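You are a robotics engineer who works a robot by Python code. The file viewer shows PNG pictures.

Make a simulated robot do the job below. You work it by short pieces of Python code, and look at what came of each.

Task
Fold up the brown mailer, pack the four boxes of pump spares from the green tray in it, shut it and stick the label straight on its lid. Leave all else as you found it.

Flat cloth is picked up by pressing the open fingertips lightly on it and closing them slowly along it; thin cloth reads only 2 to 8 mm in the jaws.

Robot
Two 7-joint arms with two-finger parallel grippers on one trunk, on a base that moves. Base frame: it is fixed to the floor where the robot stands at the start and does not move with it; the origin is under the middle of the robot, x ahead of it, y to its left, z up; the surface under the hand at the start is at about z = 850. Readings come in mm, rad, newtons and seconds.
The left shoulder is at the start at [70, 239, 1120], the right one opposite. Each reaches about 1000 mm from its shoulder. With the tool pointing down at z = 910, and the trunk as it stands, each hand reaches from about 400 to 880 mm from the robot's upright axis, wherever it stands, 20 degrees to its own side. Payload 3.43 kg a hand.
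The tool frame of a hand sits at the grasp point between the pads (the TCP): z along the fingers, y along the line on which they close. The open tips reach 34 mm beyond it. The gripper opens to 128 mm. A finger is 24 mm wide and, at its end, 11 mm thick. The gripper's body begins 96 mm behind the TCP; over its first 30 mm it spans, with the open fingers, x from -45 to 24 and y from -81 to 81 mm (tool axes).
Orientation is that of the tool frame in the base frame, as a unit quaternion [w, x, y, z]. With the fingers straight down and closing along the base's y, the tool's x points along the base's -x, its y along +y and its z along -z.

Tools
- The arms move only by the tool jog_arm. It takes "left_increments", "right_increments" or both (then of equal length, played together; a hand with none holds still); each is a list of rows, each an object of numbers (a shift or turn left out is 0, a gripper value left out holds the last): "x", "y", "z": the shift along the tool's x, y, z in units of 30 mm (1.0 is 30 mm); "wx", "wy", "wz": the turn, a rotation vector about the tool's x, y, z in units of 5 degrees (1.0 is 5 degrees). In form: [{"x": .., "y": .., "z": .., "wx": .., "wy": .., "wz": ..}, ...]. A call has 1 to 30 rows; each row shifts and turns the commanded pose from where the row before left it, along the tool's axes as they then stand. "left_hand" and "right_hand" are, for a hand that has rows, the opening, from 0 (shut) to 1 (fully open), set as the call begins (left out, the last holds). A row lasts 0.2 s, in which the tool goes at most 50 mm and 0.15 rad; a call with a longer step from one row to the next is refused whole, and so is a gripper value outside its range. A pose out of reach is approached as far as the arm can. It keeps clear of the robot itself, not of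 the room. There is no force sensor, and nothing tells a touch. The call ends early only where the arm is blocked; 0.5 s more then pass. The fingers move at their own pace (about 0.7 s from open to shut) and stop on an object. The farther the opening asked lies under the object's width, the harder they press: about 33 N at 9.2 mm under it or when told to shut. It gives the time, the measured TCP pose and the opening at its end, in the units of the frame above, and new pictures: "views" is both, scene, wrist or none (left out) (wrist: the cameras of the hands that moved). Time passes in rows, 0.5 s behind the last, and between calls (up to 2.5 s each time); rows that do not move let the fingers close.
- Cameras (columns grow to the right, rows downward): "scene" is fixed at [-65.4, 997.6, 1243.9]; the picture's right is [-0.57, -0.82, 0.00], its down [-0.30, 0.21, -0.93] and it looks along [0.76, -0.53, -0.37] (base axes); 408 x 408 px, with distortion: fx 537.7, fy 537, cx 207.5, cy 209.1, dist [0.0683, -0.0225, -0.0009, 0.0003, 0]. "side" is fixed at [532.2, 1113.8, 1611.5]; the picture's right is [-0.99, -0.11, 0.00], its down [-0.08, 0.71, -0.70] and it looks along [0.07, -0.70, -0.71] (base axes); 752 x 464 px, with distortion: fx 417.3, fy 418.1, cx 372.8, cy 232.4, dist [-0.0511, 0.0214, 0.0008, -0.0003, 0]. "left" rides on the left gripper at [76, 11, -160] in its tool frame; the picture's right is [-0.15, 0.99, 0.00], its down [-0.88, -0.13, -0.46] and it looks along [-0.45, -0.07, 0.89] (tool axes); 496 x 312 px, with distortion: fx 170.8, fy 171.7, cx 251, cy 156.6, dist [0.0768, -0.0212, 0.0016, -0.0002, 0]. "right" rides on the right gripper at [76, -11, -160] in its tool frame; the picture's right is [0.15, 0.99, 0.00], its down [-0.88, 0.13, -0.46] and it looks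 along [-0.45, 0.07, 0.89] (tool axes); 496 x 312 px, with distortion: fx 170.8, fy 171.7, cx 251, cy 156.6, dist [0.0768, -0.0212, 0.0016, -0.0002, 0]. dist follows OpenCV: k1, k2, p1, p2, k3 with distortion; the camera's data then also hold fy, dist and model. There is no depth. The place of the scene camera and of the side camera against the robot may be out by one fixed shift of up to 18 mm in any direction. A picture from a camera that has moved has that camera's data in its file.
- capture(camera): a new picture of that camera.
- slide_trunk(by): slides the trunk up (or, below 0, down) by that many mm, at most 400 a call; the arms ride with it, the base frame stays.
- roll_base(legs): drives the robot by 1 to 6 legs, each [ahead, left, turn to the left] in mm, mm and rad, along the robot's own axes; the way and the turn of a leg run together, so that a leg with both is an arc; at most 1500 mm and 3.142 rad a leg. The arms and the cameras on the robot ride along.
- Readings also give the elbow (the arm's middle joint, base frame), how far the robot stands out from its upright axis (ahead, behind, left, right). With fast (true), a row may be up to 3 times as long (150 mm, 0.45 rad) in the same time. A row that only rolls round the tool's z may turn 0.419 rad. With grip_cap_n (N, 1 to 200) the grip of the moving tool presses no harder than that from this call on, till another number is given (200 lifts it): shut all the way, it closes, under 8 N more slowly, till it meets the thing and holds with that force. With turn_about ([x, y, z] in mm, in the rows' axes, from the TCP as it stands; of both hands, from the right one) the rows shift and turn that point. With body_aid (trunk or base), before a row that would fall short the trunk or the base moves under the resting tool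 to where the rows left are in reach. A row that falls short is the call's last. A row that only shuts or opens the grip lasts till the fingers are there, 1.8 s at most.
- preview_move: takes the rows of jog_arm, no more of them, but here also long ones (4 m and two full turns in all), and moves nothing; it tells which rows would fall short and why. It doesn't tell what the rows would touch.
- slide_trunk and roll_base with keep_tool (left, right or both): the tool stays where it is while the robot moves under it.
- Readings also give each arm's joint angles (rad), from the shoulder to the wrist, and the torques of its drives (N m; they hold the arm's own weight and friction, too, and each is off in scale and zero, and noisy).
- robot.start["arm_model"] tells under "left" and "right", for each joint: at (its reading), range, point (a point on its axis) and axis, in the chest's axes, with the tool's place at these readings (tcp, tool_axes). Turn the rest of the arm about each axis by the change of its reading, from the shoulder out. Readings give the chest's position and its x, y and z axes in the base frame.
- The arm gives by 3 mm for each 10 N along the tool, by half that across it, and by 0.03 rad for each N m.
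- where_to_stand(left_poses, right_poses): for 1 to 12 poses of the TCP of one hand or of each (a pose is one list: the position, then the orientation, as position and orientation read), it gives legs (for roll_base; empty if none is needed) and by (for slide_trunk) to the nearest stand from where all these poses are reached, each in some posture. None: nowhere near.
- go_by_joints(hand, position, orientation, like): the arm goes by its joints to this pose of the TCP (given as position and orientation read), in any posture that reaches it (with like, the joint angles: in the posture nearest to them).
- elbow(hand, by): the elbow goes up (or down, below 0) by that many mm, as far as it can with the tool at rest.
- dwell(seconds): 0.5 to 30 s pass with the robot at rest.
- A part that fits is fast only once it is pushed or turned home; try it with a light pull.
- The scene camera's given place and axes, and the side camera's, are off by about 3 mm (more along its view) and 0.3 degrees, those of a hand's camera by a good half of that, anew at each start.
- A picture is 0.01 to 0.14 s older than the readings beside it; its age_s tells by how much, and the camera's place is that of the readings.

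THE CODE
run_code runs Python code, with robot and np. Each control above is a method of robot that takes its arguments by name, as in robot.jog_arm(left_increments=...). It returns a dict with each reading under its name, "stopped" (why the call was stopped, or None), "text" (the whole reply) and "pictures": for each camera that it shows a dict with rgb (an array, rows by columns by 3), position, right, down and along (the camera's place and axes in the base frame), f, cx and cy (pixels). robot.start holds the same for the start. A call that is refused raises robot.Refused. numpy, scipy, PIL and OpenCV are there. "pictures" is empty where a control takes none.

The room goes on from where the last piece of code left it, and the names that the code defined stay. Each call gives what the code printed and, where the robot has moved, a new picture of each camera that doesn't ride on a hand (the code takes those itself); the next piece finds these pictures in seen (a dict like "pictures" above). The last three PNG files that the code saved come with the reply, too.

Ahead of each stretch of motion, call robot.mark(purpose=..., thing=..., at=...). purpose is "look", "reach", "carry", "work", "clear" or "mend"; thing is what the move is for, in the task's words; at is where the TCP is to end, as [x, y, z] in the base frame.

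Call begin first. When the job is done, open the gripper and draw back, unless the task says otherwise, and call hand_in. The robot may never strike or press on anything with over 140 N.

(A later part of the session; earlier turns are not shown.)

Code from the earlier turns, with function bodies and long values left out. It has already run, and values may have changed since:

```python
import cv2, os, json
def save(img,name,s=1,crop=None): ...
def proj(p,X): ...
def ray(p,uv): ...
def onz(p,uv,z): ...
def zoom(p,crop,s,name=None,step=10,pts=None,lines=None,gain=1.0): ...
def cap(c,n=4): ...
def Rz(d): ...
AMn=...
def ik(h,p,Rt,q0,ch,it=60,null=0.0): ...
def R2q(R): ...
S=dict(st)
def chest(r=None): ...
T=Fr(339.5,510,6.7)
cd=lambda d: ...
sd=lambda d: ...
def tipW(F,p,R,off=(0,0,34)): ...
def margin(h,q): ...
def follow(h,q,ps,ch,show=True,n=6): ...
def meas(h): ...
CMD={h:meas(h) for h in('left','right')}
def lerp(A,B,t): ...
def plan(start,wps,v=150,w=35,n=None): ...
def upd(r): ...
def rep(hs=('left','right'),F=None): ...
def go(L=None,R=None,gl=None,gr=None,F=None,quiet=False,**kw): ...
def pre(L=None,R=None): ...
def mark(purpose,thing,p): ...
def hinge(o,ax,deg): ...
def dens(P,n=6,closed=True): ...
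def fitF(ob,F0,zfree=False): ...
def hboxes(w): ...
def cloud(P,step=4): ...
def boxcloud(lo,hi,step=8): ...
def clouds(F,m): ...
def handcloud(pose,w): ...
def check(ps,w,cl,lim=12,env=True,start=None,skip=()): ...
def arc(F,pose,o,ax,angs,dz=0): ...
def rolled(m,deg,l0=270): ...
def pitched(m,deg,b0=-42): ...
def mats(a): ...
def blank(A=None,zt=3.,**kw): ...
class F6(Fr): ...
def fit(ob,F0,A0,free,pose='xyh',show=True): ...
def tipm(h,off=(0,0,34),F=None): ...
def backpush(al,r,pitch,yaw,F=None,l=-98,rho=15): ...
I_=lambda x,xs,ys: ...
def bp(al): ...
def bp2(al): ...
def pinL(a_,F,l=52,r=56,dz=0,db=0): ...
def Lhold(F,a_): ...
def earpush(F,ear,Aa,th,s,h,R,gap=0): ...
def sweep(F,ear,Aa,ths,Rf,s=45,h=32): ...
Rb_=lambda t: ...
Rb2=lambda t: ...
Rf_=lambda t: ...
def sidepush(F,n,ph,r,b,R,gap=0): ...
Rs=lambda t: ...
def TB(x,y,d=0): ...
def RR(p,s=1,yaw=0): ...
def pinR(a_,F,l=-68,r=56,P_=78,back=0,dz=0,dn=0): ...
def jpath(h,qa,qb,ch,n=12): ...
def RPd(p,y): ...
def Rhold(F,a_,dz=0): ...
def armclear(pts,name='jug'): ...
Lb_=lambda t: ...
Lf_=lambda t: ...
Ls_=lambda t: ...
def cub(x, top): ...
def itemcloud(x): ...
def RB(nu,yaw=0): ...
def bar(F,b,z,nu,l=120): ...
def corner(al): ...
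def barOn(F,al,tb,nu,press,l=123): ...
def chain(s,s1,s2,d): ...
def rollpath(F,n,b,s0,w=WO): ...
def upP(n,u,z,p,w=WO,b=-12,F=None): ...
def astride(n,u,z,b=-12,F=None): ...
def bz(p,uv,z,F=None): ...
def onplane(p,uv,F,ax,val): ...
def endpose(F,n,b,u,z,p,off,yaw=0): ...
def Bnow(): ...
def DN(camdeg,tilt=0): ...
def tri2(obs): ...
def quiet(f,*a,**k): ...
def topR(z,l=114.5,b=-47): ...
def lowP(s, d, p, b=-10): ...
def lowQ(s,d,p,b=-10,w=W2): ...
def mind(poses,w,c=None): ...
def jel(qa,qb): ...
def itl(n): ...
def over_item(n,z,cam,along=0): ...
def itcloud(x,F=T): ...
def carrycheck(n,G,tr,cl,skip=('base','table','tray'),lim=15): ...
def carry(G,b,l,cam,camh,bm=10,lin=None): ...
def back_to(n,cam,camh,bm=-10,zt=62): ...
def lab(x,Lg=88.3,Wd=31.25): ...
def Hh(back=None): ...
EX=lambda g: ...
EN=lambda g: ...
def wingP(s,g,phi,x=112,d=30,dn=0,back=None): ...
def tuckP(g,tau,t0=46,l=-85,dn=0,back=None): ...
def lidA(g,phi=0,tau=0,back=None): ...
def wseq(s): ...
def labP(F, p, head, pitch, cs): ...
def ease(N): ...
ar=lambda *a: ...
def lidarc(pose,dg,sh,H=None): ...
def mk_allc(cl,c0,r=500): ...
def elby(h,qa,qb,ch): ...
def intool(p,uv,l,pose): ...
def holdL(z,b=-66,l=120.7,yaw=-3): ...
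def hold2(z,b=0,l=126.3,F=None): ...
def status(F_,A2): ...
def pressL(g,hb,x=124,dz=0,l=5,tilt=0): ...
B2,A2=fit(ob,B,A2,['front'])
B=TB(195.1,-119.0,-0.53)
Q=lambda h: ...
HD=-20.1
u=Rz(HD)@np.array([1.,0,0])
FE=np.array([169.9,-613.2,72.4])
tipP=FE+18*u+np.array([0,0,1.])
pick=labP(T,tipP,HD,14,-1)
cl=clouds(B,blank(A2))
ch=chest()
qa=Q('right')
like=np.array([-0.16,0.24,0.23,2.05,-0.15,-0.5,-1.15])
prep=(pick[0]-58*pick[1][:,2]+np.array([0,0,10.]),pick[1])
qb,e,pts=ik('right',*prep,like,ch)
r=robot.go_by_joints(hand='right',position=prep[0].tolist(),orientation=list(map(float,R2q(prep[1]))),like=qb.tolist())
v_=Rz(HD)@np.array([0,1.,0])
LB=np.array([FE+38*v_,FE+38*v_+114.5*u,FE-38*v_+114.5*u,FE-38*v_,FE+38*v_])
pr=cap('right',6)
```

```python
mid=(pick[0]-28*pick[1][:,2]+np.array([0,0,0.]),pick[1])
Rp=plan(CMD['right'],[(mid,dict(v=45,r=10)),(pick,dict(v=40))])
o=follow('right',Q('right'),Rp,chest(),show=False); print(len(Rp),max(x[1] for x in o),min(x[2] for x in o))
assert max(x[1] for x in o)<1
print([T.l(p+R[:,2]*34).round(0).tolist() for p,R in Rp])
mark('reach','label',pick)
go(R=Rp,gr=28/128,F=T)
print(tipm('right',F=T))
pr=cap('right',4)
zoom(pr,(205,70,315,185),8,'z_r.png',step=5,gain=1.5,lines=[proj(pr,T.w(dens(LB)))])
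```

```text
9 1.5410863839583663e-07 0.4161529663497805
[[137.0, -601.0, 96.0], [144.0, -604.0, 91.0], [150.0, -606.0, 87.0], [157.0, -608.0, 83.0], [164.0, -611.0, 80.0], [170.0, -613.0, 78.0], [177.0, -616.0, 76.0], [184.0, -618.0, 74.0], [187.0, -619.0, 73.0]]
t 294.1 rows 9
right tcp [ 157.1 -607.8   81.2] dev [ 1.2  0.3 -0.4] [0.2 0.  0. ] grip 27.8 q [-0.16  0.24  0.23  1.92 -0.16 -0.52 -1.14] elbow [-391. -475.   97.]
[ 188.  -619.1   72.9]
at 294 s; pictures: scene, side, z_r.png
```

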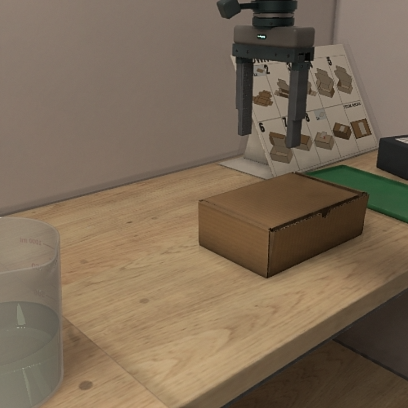

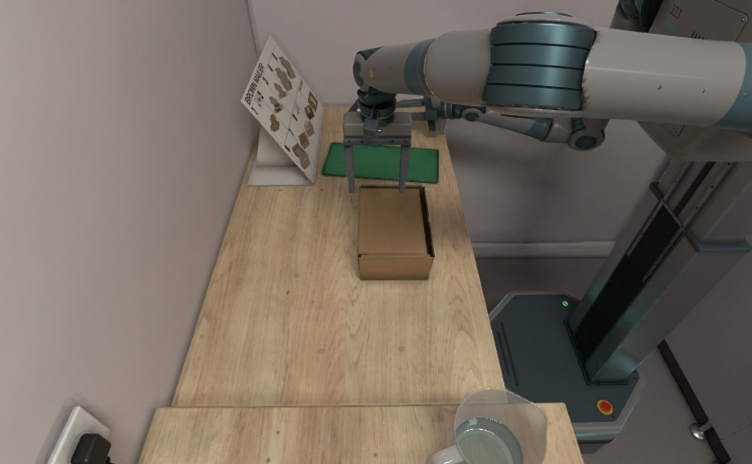

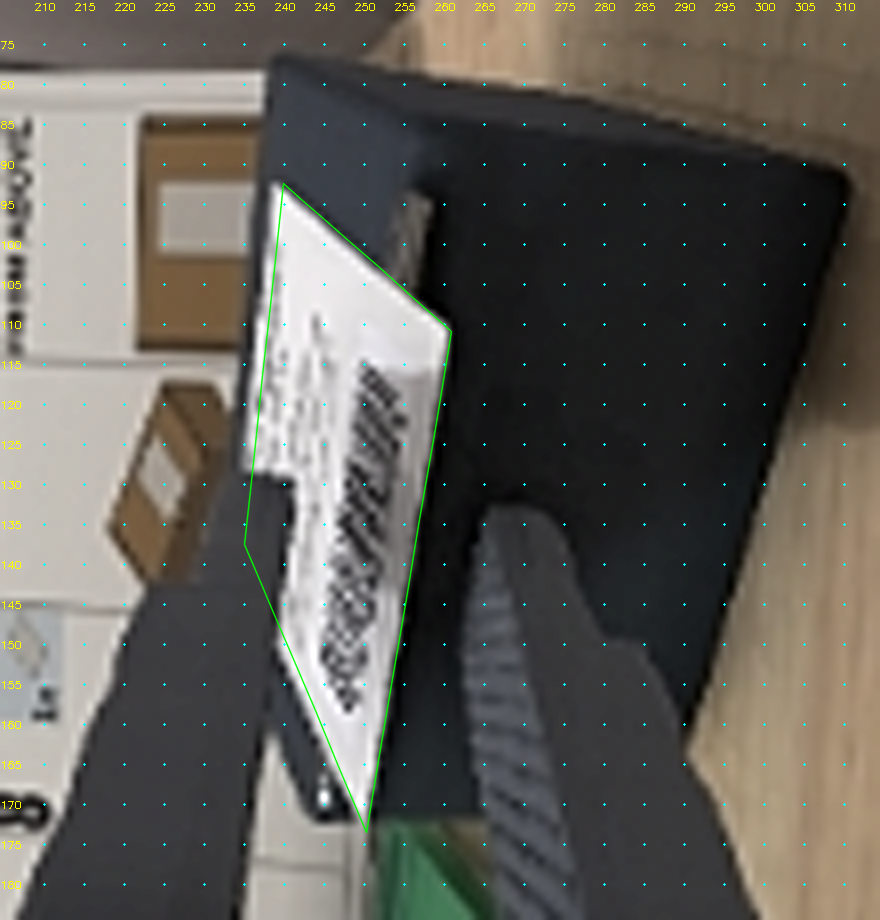

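```python
pr_q=pr
mark('work','label',pick)
r=robot.jog_arm(right_increments=[{}],right_hand=0.0); upd(r); print(r['stopped']); rep(('right',),T)
pr=cap('right',4)
zoom(pr,(205,70,315,185),8,'z_r.png',step=5,gain=1.5,lines=[proj(pr,T.w(dens(LB)))])
```

```text
None
right tcp [ 156.4 -608.2   86.6] dev [ 0.6 -0.2  5. ] [-0.3 -1.1  0.1] grip 0.0 q [-0.16  0.23  0.24  1.92 -0.16 -0.49 -1.14] elbow [-392. -470.   95.]
at 295 s; pictures: scene, side, z_r.png
```

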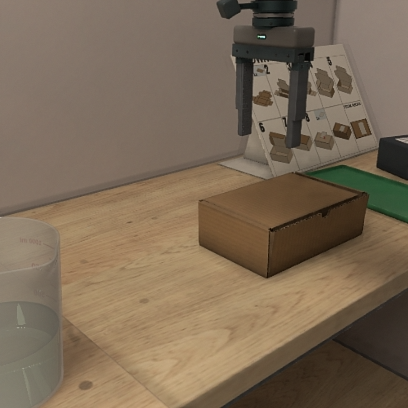

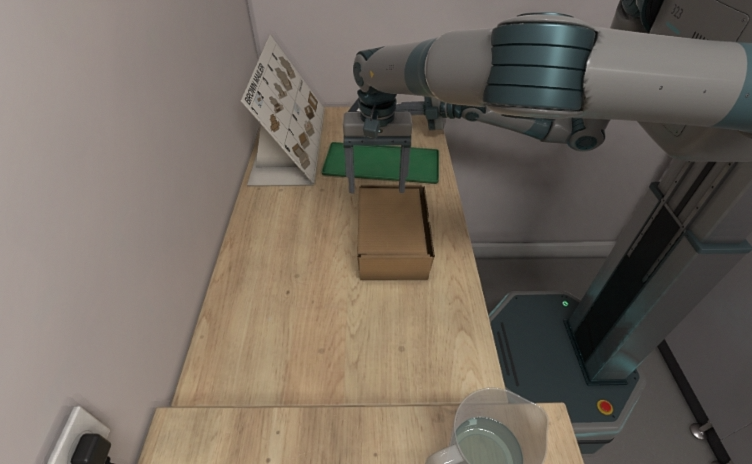

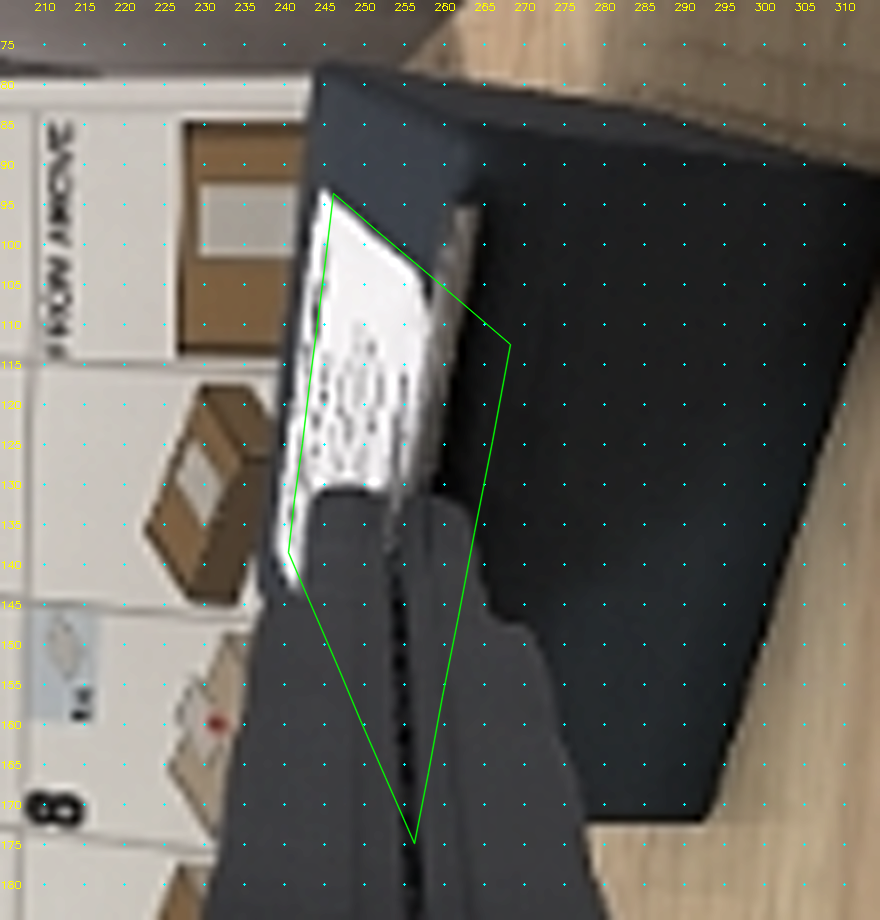

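```python
pr=cap('right',8)
zoom(pr,(236,88,272,146),17,'z_r.png',step=5,gain=1.3)
tp=tipm('right',F=T); print(tp,(tp-FE)@u)
for s_ in [0,19,23,28.5,38,46,57,76,114.5]:
    print(s_,proj(pr,T.w(FE-38*v_+s_*u+np.array([0,0,1.]))).round(1))
p,R=meas('right')
for d in [-19,-10,0,10,19,28]:
    print('seg1',d,proj(pr,p+R@np.array([38,0,34+d])).round(1),T.l(p+R@np.array([38,0,34+d])).round(1))
print(S['right_joint torques'])
```

```text
[ 187.5 -619.6   79. ] 18.72748088221481
0 [[267.4 112.5]]
19 [[262.3 108. ]]
23 [[261.3 107.2]]
28.5 [[260.  106.1]]
38 [[257.9 104.3]]
46 [[256.3 102.9]]
57 [[254.2 101. ]]
76 [[250.9  98.3]]
114.5 [[245.6  93.6]]
seg1 -19 [[258.1 111.6]] [ 157.1 -648.9   83.2]
seg1 -10 [[257.8 109.6]] [ 165.4 -651.9   81.2]
seg1 0 [[257.5 107.7]] [ 174.5 -655.3   79. ]
seg1 10 [[257.2 105.9]] [ 183.7 -658.6   76.7]
seg1 19 [[257.  104.4]] [ 191.9 -661.6   74.7]
seg1 28 [[256.7 103. ]] [ 200.2 -664.6   72.7]
[0.05, 7.39, -0.86, 1.96, 0.38, -1.59, 0.03]
at 295 s; pictures: z_r.png
```

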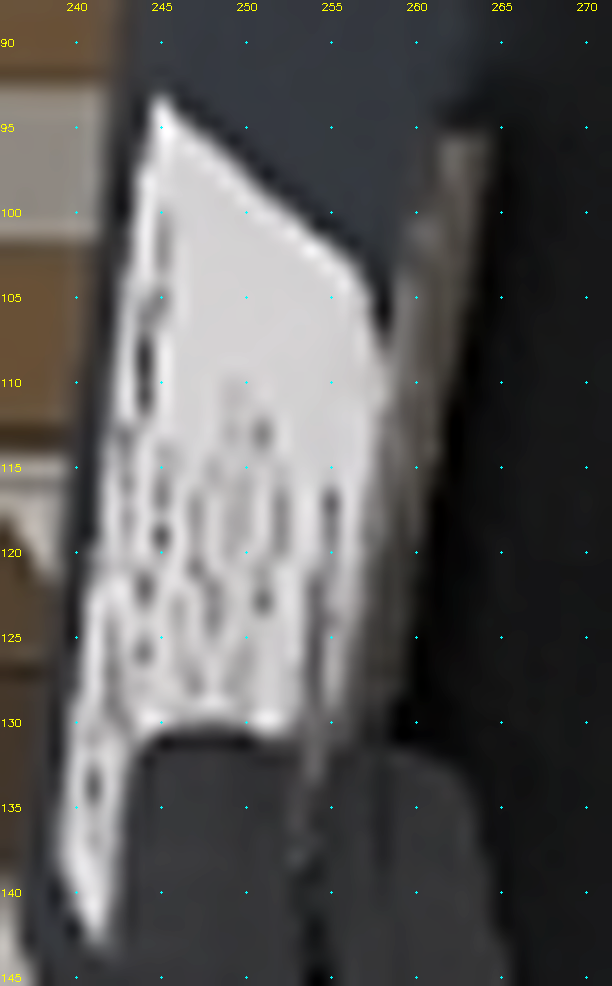

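```python
def labH(F,p,head,pitch,d=19):
    z=Rz(head)@[cd(pitch),0,-sd(pitch)]
    return labP(F,np.array(p,float)-d*z,head,pitch,-1)
H0=T.l(CMD['right'][0]+CMD['right'][1][:,2]*53); print(H0,(H0-FE)@u)
H0[2]=74.3
pk=lambda ds,dz,pt:labH(T,H0+ds*u+np.array([0,0,dz]),HD,pt)
Rp=[pk(0,-2,14),pk(0,3,14)]+[pk(38*(1-cd(a)),38*sd(a),14+(a-10)*.15) for a in (12,20,28,35,40)]
o=follow('right',Q('right'),Rp,chest(),show=False); print(len(Rp),max(x[1] for x in o),min(x[2] for x in o))
assert max(x[1] for x in o)<1
mark('work','label',Rp[-1])
go(R=Rp,F=T)
pr=cap('right',4); print(S['right_joint torques'])
zoom(pr,(205,60,335,185),8,'z_r.png',step=5,gain=1.5,lines=[proj(pr,T.w(dens(LB)))])
```

```text
[ 204.11648019 -625.72145363   68.80348398] 36.43561879924391
7 6.731703304540354e-08 0.5177634961835293
t 296.6 rows 7
right tcp [ 165.  -610.9  115. ] dev [-0.2  0.6 -0.5] [-0.  -0.2  0. ] grip 0.0 q [-0.12  0.31  0.21  2.   -0.08 -0.73 -1.14] elbow [-375. -504.  101.]
[5.23, 13.47, 2.29, 9.09, -0.12, 0.63, 0.05]
at 297 s; pictures: scene, side, z_r.png
```

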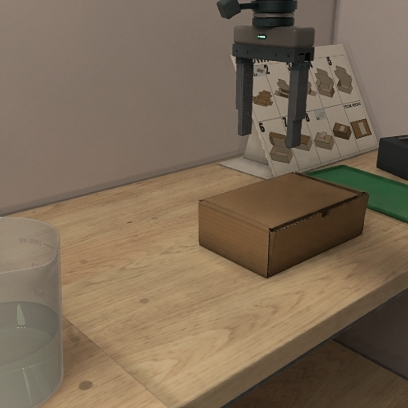

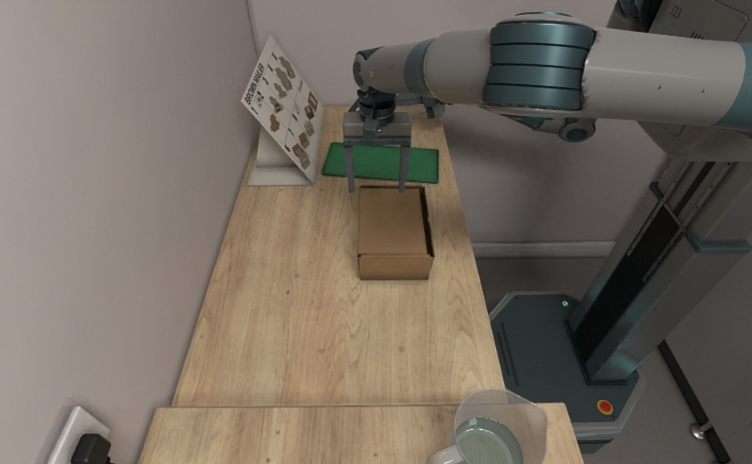

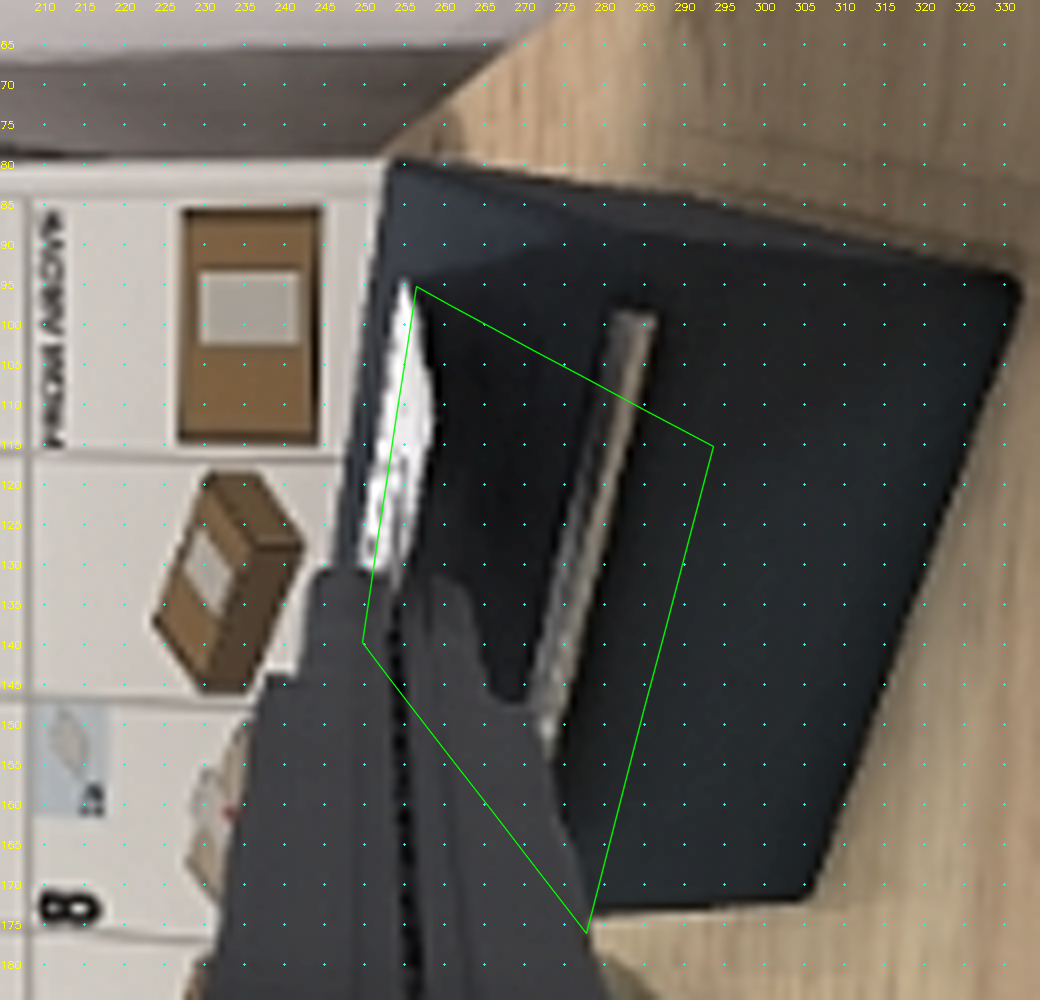

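```python
def labcloud(pose):
    p,R=pose; g=np.array([[x,0,34+d] for x in np.linspace(-38,38,5) for d in np.linspace(-19,96,8)]); return p+g@R.T
PT=20
bfar=62.5
hov=labH(B,[bfar-76*cd(PT),0,79.5+76*sd(PT)+22],0,PT)
up1=labH(T,H0+14*u+np.array([0,0,68.]),HD,PT)
via=labH(T,[200,-400,165],-10,PT)
Rp=plan(CMD['right'],[(up1,dict(v=70,r=22)),(via,dict(v=200,r=90)),(hov,dict(v=150))])
o=follow('right',Q('right'),Rp,chest(),show=True)
cl=clouds(B,blank(A2)); cl['L']=handcloud(meas('left'),96)
check(Rp,0,cl,lim=25)
for P in Rp:
    c=T.l(labcloud(P)); print(T.l(P[0]+34*P[1][:,2]).round(0),'label min z',c[:,2].min().round(0),'y',c[:,1].min().round(0),c[:,1].max().round(0))
print(pre(R=Rp))
```

```text
right 0.0 0.5 [-0.11  0.33  0.2   2.01 -0.08 -0.76 -1.14] elbow [-368. -512.  104.]
  right 0.0 0.47 [-0.1   0.35  0.19  2.04 -0.06 -0.81 -1.13] elbow [-363. -522.  107.]
  right 0.0 0.44 [-0.08  0.37  0.18  2.08 -0.05 -0.88 -1.12] elbow [-356. -531.  110.]
  right 0.0 0.38 [-0.07  0.36  0.14  2.13 -0.07 -0.94 -1.12] elbow [-352. -525.  108.]
  right 0.0 0.33 [-0.07  0.33  0.09  2.19 -0.11 -0.98 -1.12] elbow [-352. -509.  102.]
  right 0.0 0.28 [-0.07  0.29  0.02  2.23 -0.16 -1.01 -1.12] elbow [-350. -492.   97.]
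  right 0.0 0.25 [-0.06  0.26 -0.05  2.26 -0.21 -1.05 -1.12] elbow [-348. -476.   93.]
  right 0.0 0.23 [-0.05  0.22 -0.12  2.29 -0.27 -1.07 -1.12] elbow [-346. -460.   89.]
  right 0.0 0.22 [-0.05  0.19 -0.19  2.29 -0.33 -1.09 -1.11] elbow [-343. -445.   86.]
  right 0.0 0.22 [-0.04  0.17 -0.26  2.29 -0.39 -1.11 -1.09] elbow [-341. -431.   84.]
  right 0.0 0.22 [-0.03  0.14 -0.33  2.28 -0.45 -1.12 -1.07] elbow [-338. -419.   83.]
  right 0.0 0.23 [-0.02  0.12 -0.4   2.27 -0.51 -1.13 -1.04] elbow [-335. -409.   82.]
  right 0.0 0.25 [-0.01  0.11 -0.47  2.24 -0.56 -1.14 -1.  ] elbow [-331. -400.   81.]
  right 0.0 0.28 [ 0.    0.09 -0.54  2.21 -0.61 -1.15 -0.96] elbow [-325. -391.   81.]
  right 0.0 0.31 [ 0.02  0.07 -0.61  2.18 -0.66 -1.16 -0.92] elbow [-318. -382.   81.]
  right 0.0 0.34 [ 0.05  0.06 -0.68  2.14 -0.7  -1.18 -0.88] elbow [-310. -374.   82.]
  right 0.0 0.38 [ 0.07  0.04 -0.74  2.1  -0.74 -1.19 -0.84] elbow [-300. -365.   83.]
  right 0.0 0.42 [ 0.1   0.02 -0.8   2.05 -0.77 -1.21 -0.8 ] elbow [-290. -355.   85.]
  right 0.0 0.42 [ 0.12  0.02 -0.84  2.03 -0.78 -1.23 -0.76] elbow [-280. -355.   86.]
close: {'tip+/disp': (22.2, 0.5), 'tip-/L': (21.8, 16.5)}
[ 196. -623.  111.] label min z 80.0 y -690.0 -581.0
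[ 198. -623.  124.] label min z 93.0 y -690.0 -582.0
[ 199. -621.  140.] label min z 107.0 y -688.0 -580.0
[ 198. -594.  152.] label min z 119.0 y -659.0 -552.0
[ 195. -554.  156.] label min z 123.0 y -617.0 -513.0
[ 192. -515.  160.] label min z 127.0 y -575.0 -473.0
[ 189. -476.  163.] label min z 131.0 y -534.0 -435.0
[ 186. -439.  166.] label min z 133.0 y -494.0 -398.0
[ 184. -403.  166.] label min z 133.0 y -457.0 -363.0
[ 181. -370.  165.] label min z 132.0 y -422.0 -330.0
[ 180. -339.  163.] label min z 130.0 y -389.0 -299.0
[ 178. -309.  160.] label min z 127.0 y -358.0 -269.0
[ 177. -279.  156.] label min z 123.0 y -327.0 -240.0
[ 175. -250.  152.] label min z 119.0 y -296.0 -210.0
[ 174. -220.  148.] label min z 115.0 y -265.0 -181.0
[ 172. -191.  144.] label min z 111.0 y -234.0 -152.0
[ 171. -161.  140.] label min z 107.0 y -203.0 -123.0
[ 169. -132.  136.] label min z 103.0 y -172.0 -94.0
[ 168. -119.  134.] label min z 101.0 y -158.0 -81.0
preview: every row is in reach
True
at 297 s; pictures: scene, side
```

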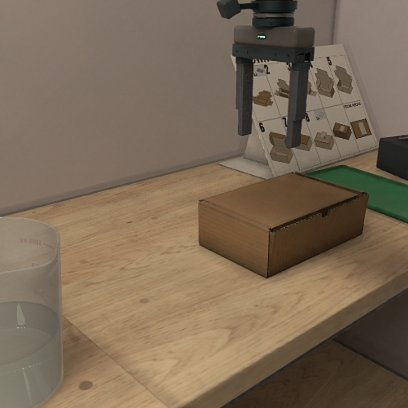

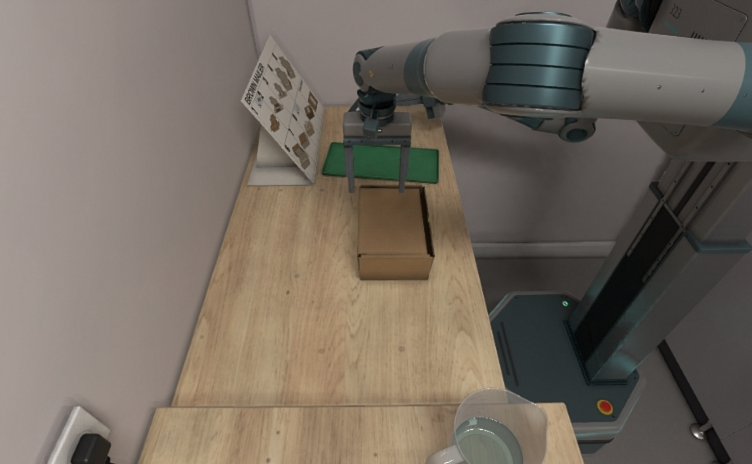

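```python
up1=labH(T,H0+14*u+np.array([0,0,66.]),HD,PT)
Rp=plan(CMD['right'],[(up1,dict(v=70))])
o=follow('right',Q('right'),Rp,chest(),show=False); assert max(x[1] for x in o)<1
mark('work','label',up1)
go(R=Rp,F=T)
pr=cap('right',6)
p,R=meas('right')
Lm=lambda p,R:p+np.array([[38,0,15.3],[38,0,129.8],[-38,0,129.8],[-38,0,15.3],[38,0,15.3]])@R.T
zoom(pr,(215,60,345,185),8,'z_r.png',step=5,gain=1.5,lines=[proj(pr,dens(Lm(p,R)))])
zoom(pr,(240,85,280,145),16,'z_r2.png',step=5,gain=1.3)
```

```text
t 298.2 rows 5
right tcp [ 169.3 -613.4  159. ] dev [-1.2 -0.   0.6] [ 0.2 -0.2 -0.1] grip 0.0 q [-0.08  0.37  0.21  2.09 -0.01 -0.9  -1.16] elbow [-352. -525.  111.]
at 298 s; pictures: scene, side, z_r.png, z_r2.png
```

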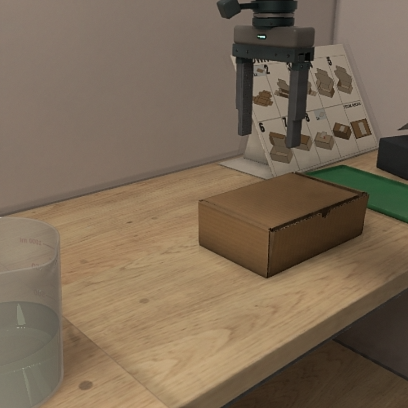

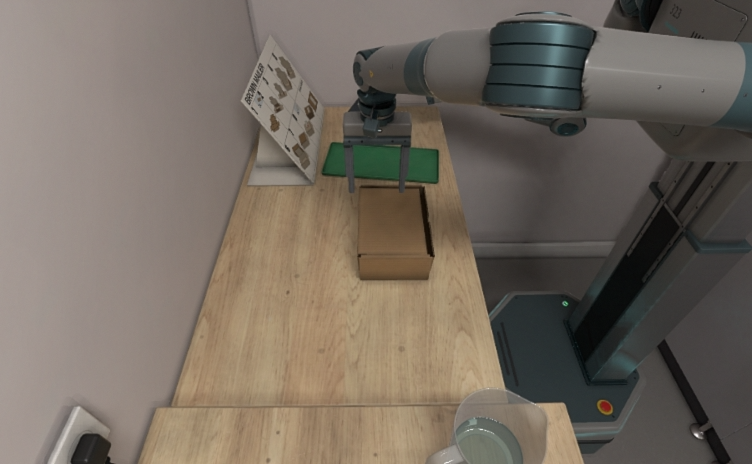

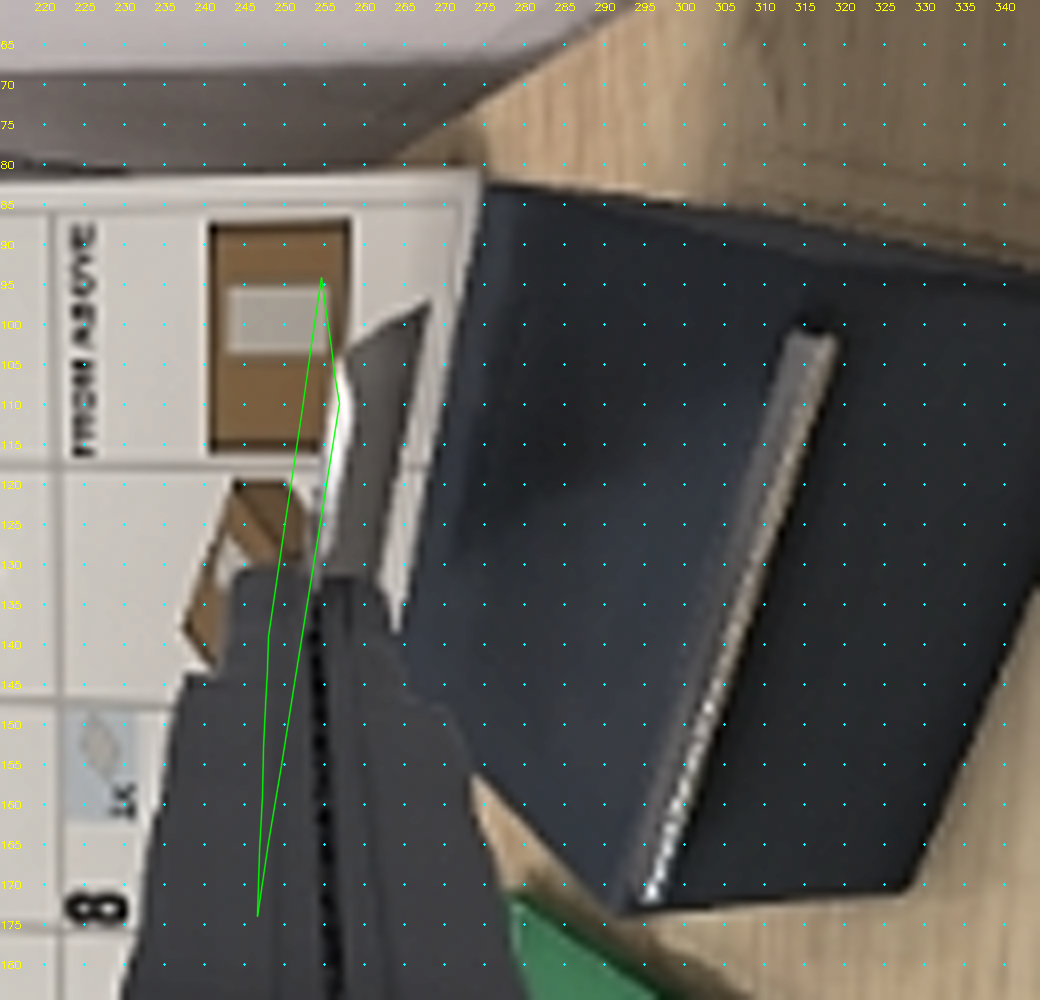

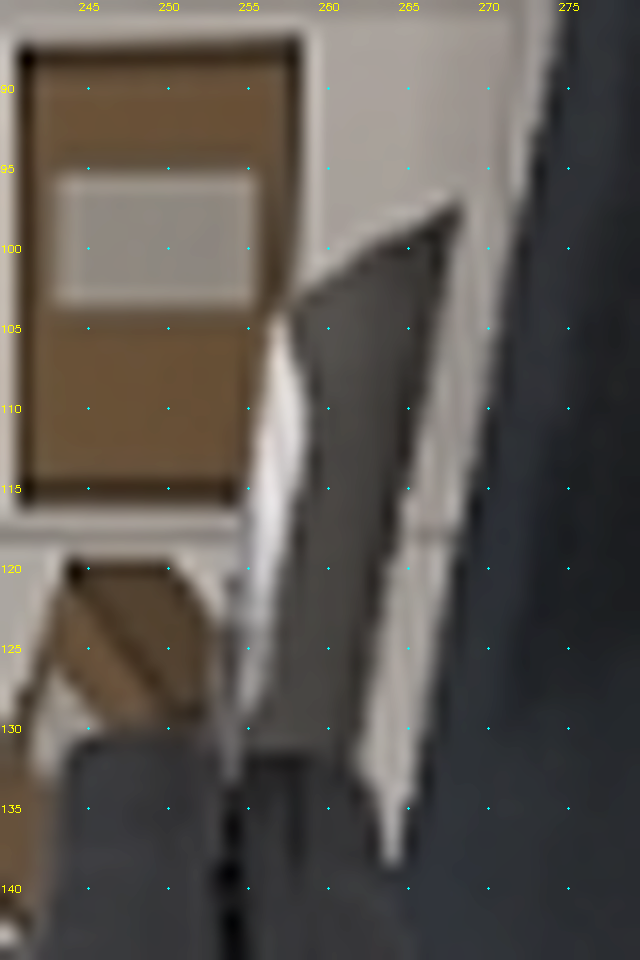

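```python
p,R=meas('right')
def intool(pic,uv,p,R,x=38):
    o_=(np.array(pic['position'])-p)@R; d=np.ravel(ray(pic,np.array(uv,float)))
    d=d[-3:]@R; t=(x-o_[0])/d[0]; return o_+t*d
for uv in [(268.3,96.8),(262,100.3),(257,104)]:
    print(uv,intool(pr,uv,p,R).round(1))
sc=cap('scene',10)
zoom(sc,(285,95,380,165),12,'z_card.png',step=0,gain=1.3)
im=np.rot90(pr['rgb'][78:165,215:280],-1); zoom(np.ascontiguousarray(im),(0,0,87,65),12,'z_card2.png',step=0,gain=1.4)
```

```text
(268.3, 96.8) [ 38.   21.5 124.6]
(262, 100.3) [38.   9.  80.6]
(257, 104) [38.   1.2 47.8]
at 298 s; pictures: z_card.png, z_card2.png
```

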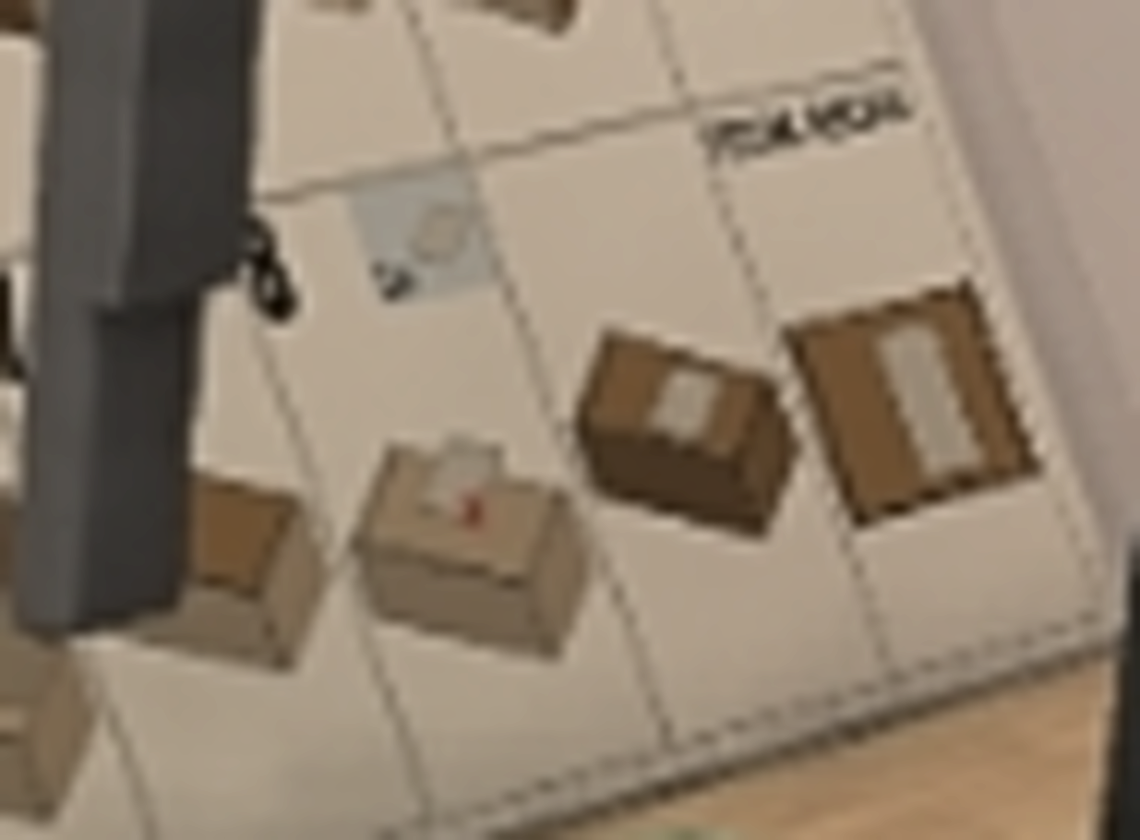

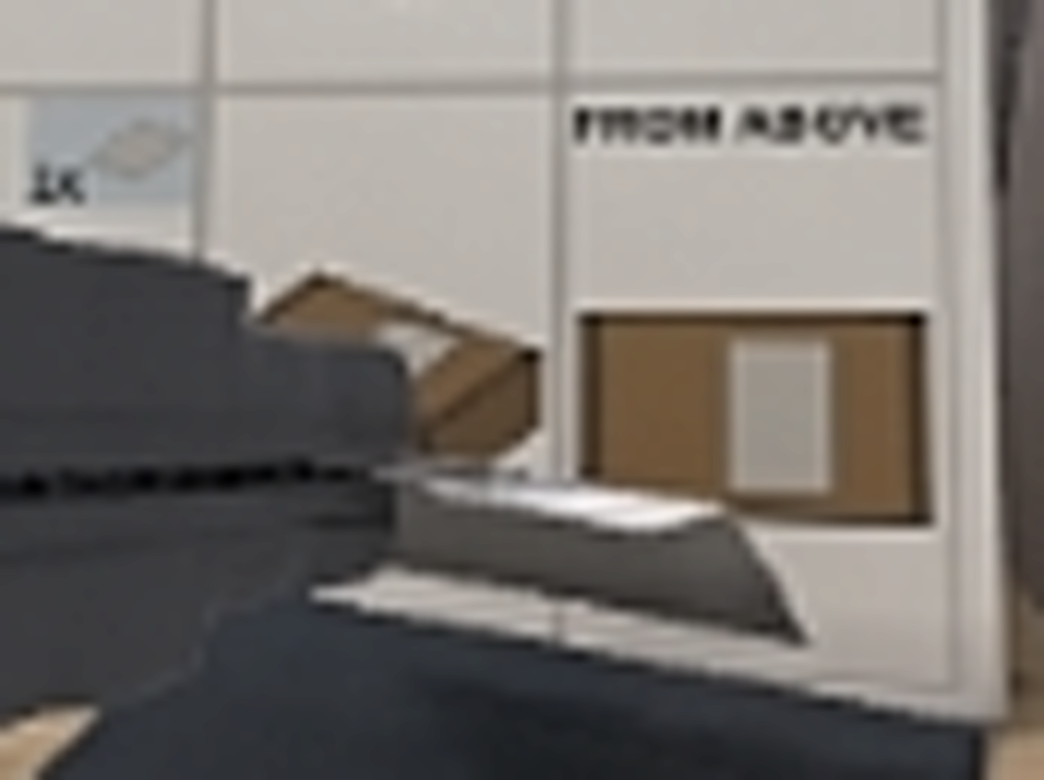

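```python
LL=-10.
def labcloud(pose):
    p,R=pose; g=np.array([[x,y,z] for x in np.linspace(-38,38,5) for y,z in [(0,15),(0,53),(9,89),(21.5,124.6)]]); return p+g@R.T
hov=labH(B,[bfar-60,LL,79.5+44.7+18],0,PT)
via=labH(T,[205,-380,160],-9,PT)
Rp=plan(CMD['right'],[(via,dict(v=200,r=90)),(hov,dict(v=160))])
Lw2=tipW(B,np.array([43,LL+1.5,166.]),DN(90))
Lp=[lerp(CMD['left'],Lw2,t) for t in ease(7)]
o=follow('right',Q('right'),Rp,chest(),show=False); print(len(Rp),max(x[1] for x in o),min(x[2] for x in o)); assert max(x[1] for x in o)<1
o=follow('left',Q('left'),Lp,chest(),show=False); assert max(x[1] for x in o)<1
cl=clouds(B,blank(A2)); cl['L']=handcloud(Lw2,0)
check(Rp,0,cl,lim=25)
print([(T.l(labcloud(P))[:,2].min().round(0),T.l(labcloud(P))[:,1].max().round(0)) for P in Rp])
assert pre(L=Lp+[Lp[-1]]*(len(Rp)-len(Lp)),R=Rp)
mark('carry','label',hov)
go(L=Lp,R=Rp,gl=0,F=B)
pl=cap('left',6); pr=cap('right',6); sc=cap('scene',6); sd_=cap('side',6)
save(np.vstack([pl['rgb'],pr['rgb']]),'a_hands.png',2)
zoom(sc,(185,100,408,290),5,'z_sc.png',step=10,gain=1.3)
```

```text
15 9.00910056853575e-07 0.2368272484937899
close: {}
[(np.float64(97.0), np.float64(-565.0)), (np.float64(100.0), np.float64(-524.0)), (np.float64(103.0), np.float64(-484.0)), (np.float64(107.0), np.float64(-444.0)), (np.float64(110.0), np.float64(-405.0)), (np.float64(111.0), np.float64(-367.0)), (np.float64(112.0), np.float64(-331.0)), (np.float64(111.0), np.float64(-297.0)), (np.float64(110.0), np.float64(-264.0)), (np.float64(108.0), np.float64(-232.0)), (np.float64(105.0), np.float64(-201.0)), (np.float64(103.0), np.float64(-169.0)), (np.float64(101.0), np.float64(-137.0)), (np.float64(99.0), np.float64(-105.0)), (np.float64(98.0), np.float64(-91.0))]
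preview: every row is in reach
t 302.5 rows 15
left tcp [ 44.9  -9.  200.2] dev [ 1.9 -0.5  0.2] [ 0.   0.2 -0. ] grip 0.0 q [ 1.72  0.14 -2.03  1.34  1.83 -1.18 -0.46] elbow [ 72. 144. 561.]
right tcp [-47.8 -10.2 159.8] dev [-0.5 -0.2 -0.5] [ 0.2 -0.2  0.3] grip 0.0 q [ 0.01 -0.11 -0.65  2.07 -0.74 -1.08 -1.  ] elbow [-327. -298.   86.]
at 302 s; pictures: scene, side, a_hands.png, z_sc.png
```

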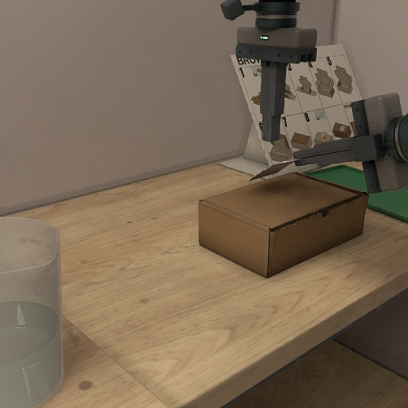

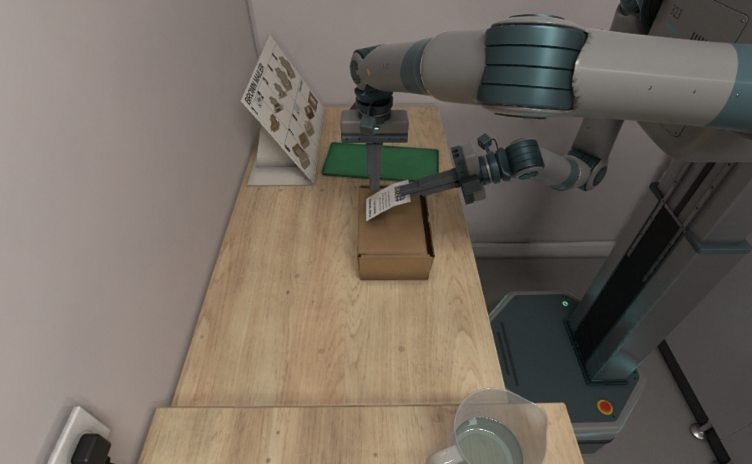

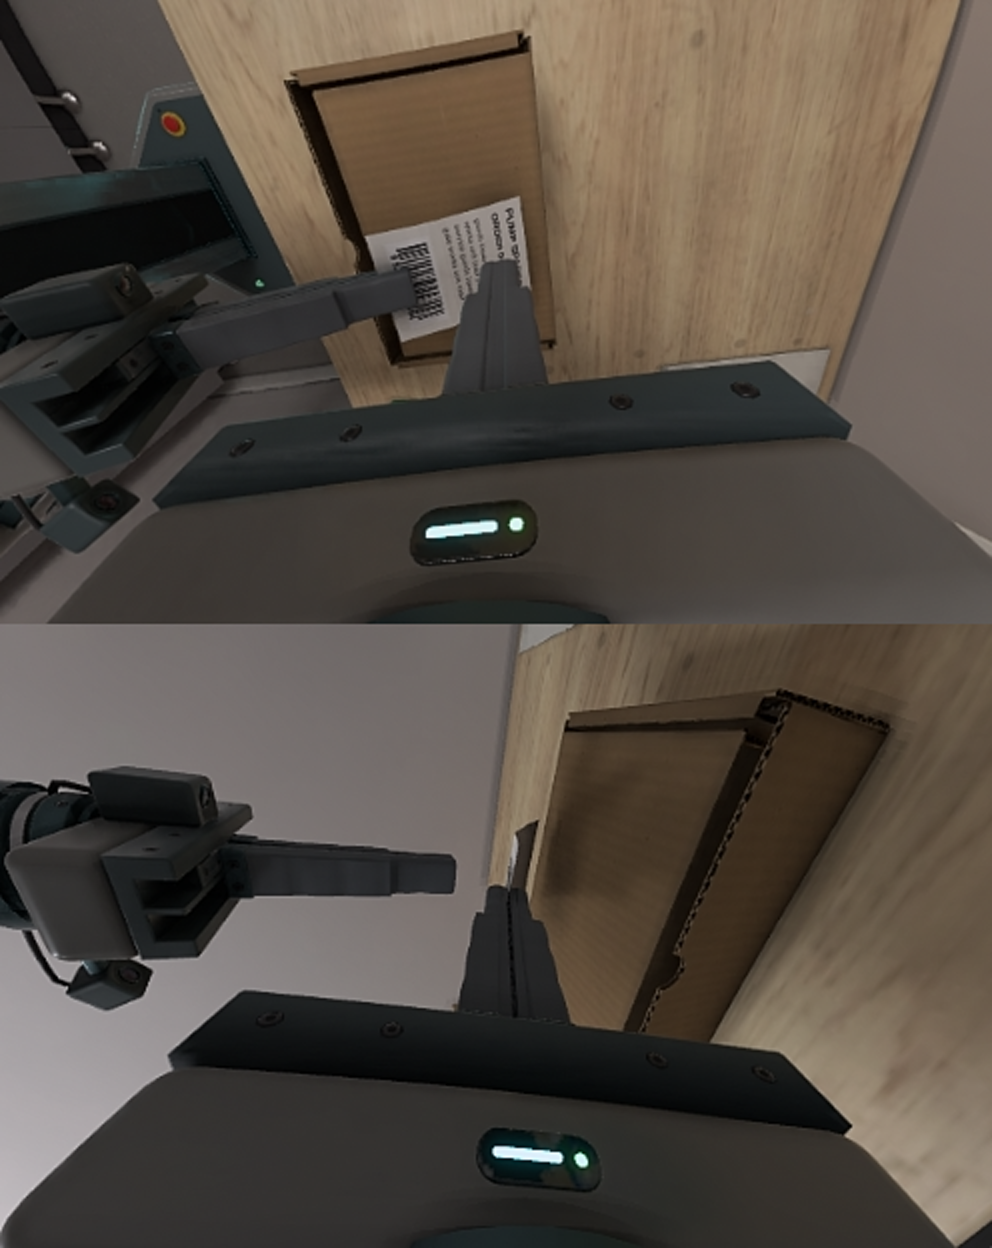

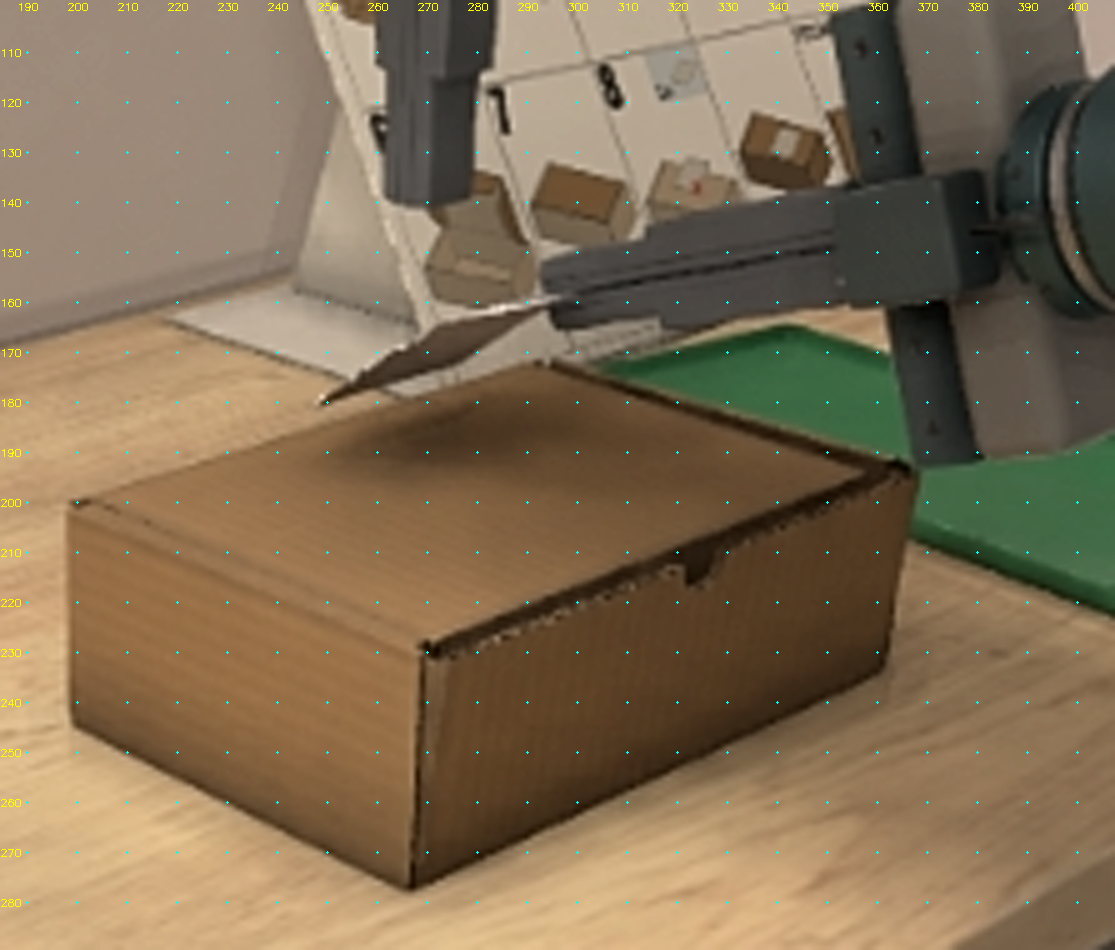

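```python
def edge(pic,a,b,half=3,n=25,sign=0):
    g=pic['rgb'].astype(np.float32); g=g[...,2] if sign in(0,) else g.mean(2)
    a=np.array(a,float); b=np.array(b,float); d=(b-a)/np.linalg.norm(b-a); nn=np.array([-d[1],d[0]]); out=[]
    ts=np.linspace(-half,half,8*half+1)
    for t in np.linspace(0,1,n):
        P=a+(b-a)*t+ts[:,None]*nn
        v=cv2.remap(g,P[None,:,0].astype(np.float32),P[None,:,1].astype(np.float32),cv2.INTER_CUBIC)[0]
        gr=np.abs(np.gradient(v)); k=gr.argmax(); w_=np.clip(gr-gr[k]*.5,0,None)*(np.abs(ts-ts[k])<1.3)
        out.append(a+(b-a)*t+nn*(w_@ts/w_.sum()))
    return np.array(out)
def ang(P,ax):
    c=np.polyfit(P[:,ax],P[:,1-ax],1); return round(np.degrees(np.arctan(c[0]))*(1 if ax==0 else -1),2),P.mean(0).round(1),round(float(np.std(P[:,1-ax]-np.polyval(c,P[:,ax]))),2)
p,R=meas('right')
lc=B.l(labcloud((p,R))); print(lc[:4].round(1),lc[-4:].round(1))
E={'near':(edge(pl,(183.5,120),(188,134),2,10),edge(pl,(197,161),(200,169),2,6)),'far':(edge(pl,(260,101),(266,140),2),)}
zn=lc[0,2]; zf=lc[3,2]
for k,z in(('near',zn),('far',zf)):
    P=B.l(onz(pl,np.vstack(E[k]),850+z)); print(k,ang(P,1))
for k,a,b,z in [('lid back',(267,35),(276,165),80),('lid front',(158,50),(182,120),77)]:
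    e=edge(pl,a,b,3); E[k]=(e,); print(k,ang(B.l(onz(pl,e,850+z)),1))
e=edge(pl,(162,45),(262,27),3); E['l']=(e,); print('lid left',ang(B.l(onz(pl,e,850+78.5)),0))
for uv,z in[((182.7,118),zn),((259.8,98),zf),((200.7,171),zn)]: print(B.l(onz(pl,np.array(uv),850+z)).round(1))
mod=labcloud((p,R)).reshape(5,4,3); outl=np.vstack([mod[0],mod[-1][::-1],mod[0][:1]])
zoom(pl,(135,10,290,195),6,'z_l.png',step=10,gain=1.2,pts=np.vstack([np.vstack(v) for v in E.values()]),lines=[proj(pl,dens(outl))])
```

```text
[[-33.9  27.9 154.8]
 [  1.8  28.1 142. ]
 [ 32.6  28.4 121.3]
 [ 61.9  28.6  97.5]] [[-33.5 -48.1 154.6]
 [  2.2 -47.9 141.7]
 [ 33.1 -47.6 121. ]
 [ 62.3 -47.4  97.2]]
near (np.float64(0.51), array([-33.2,  -5.1, 154.8]), 0.18)
far (np.float64(0.43), array([61.9, -6.8, 97.5]), 0.25)
lid back (np.float64(0.18), array([80.9, 12.2, 80. ]), 0.27)
lid front (np.float64(0.18), array([-68.6,  58.7,  77. ]), 0.21)
lid left (np.float64(0.37), array([  9. , 109.7,  78.5]), 0.14)
[[-32.4  26.2 154.8]]
[[62.3 27.  97.5]]
[[-32.1 -48.1 154.8]]
at 302 s; pictures: z_l.png
```

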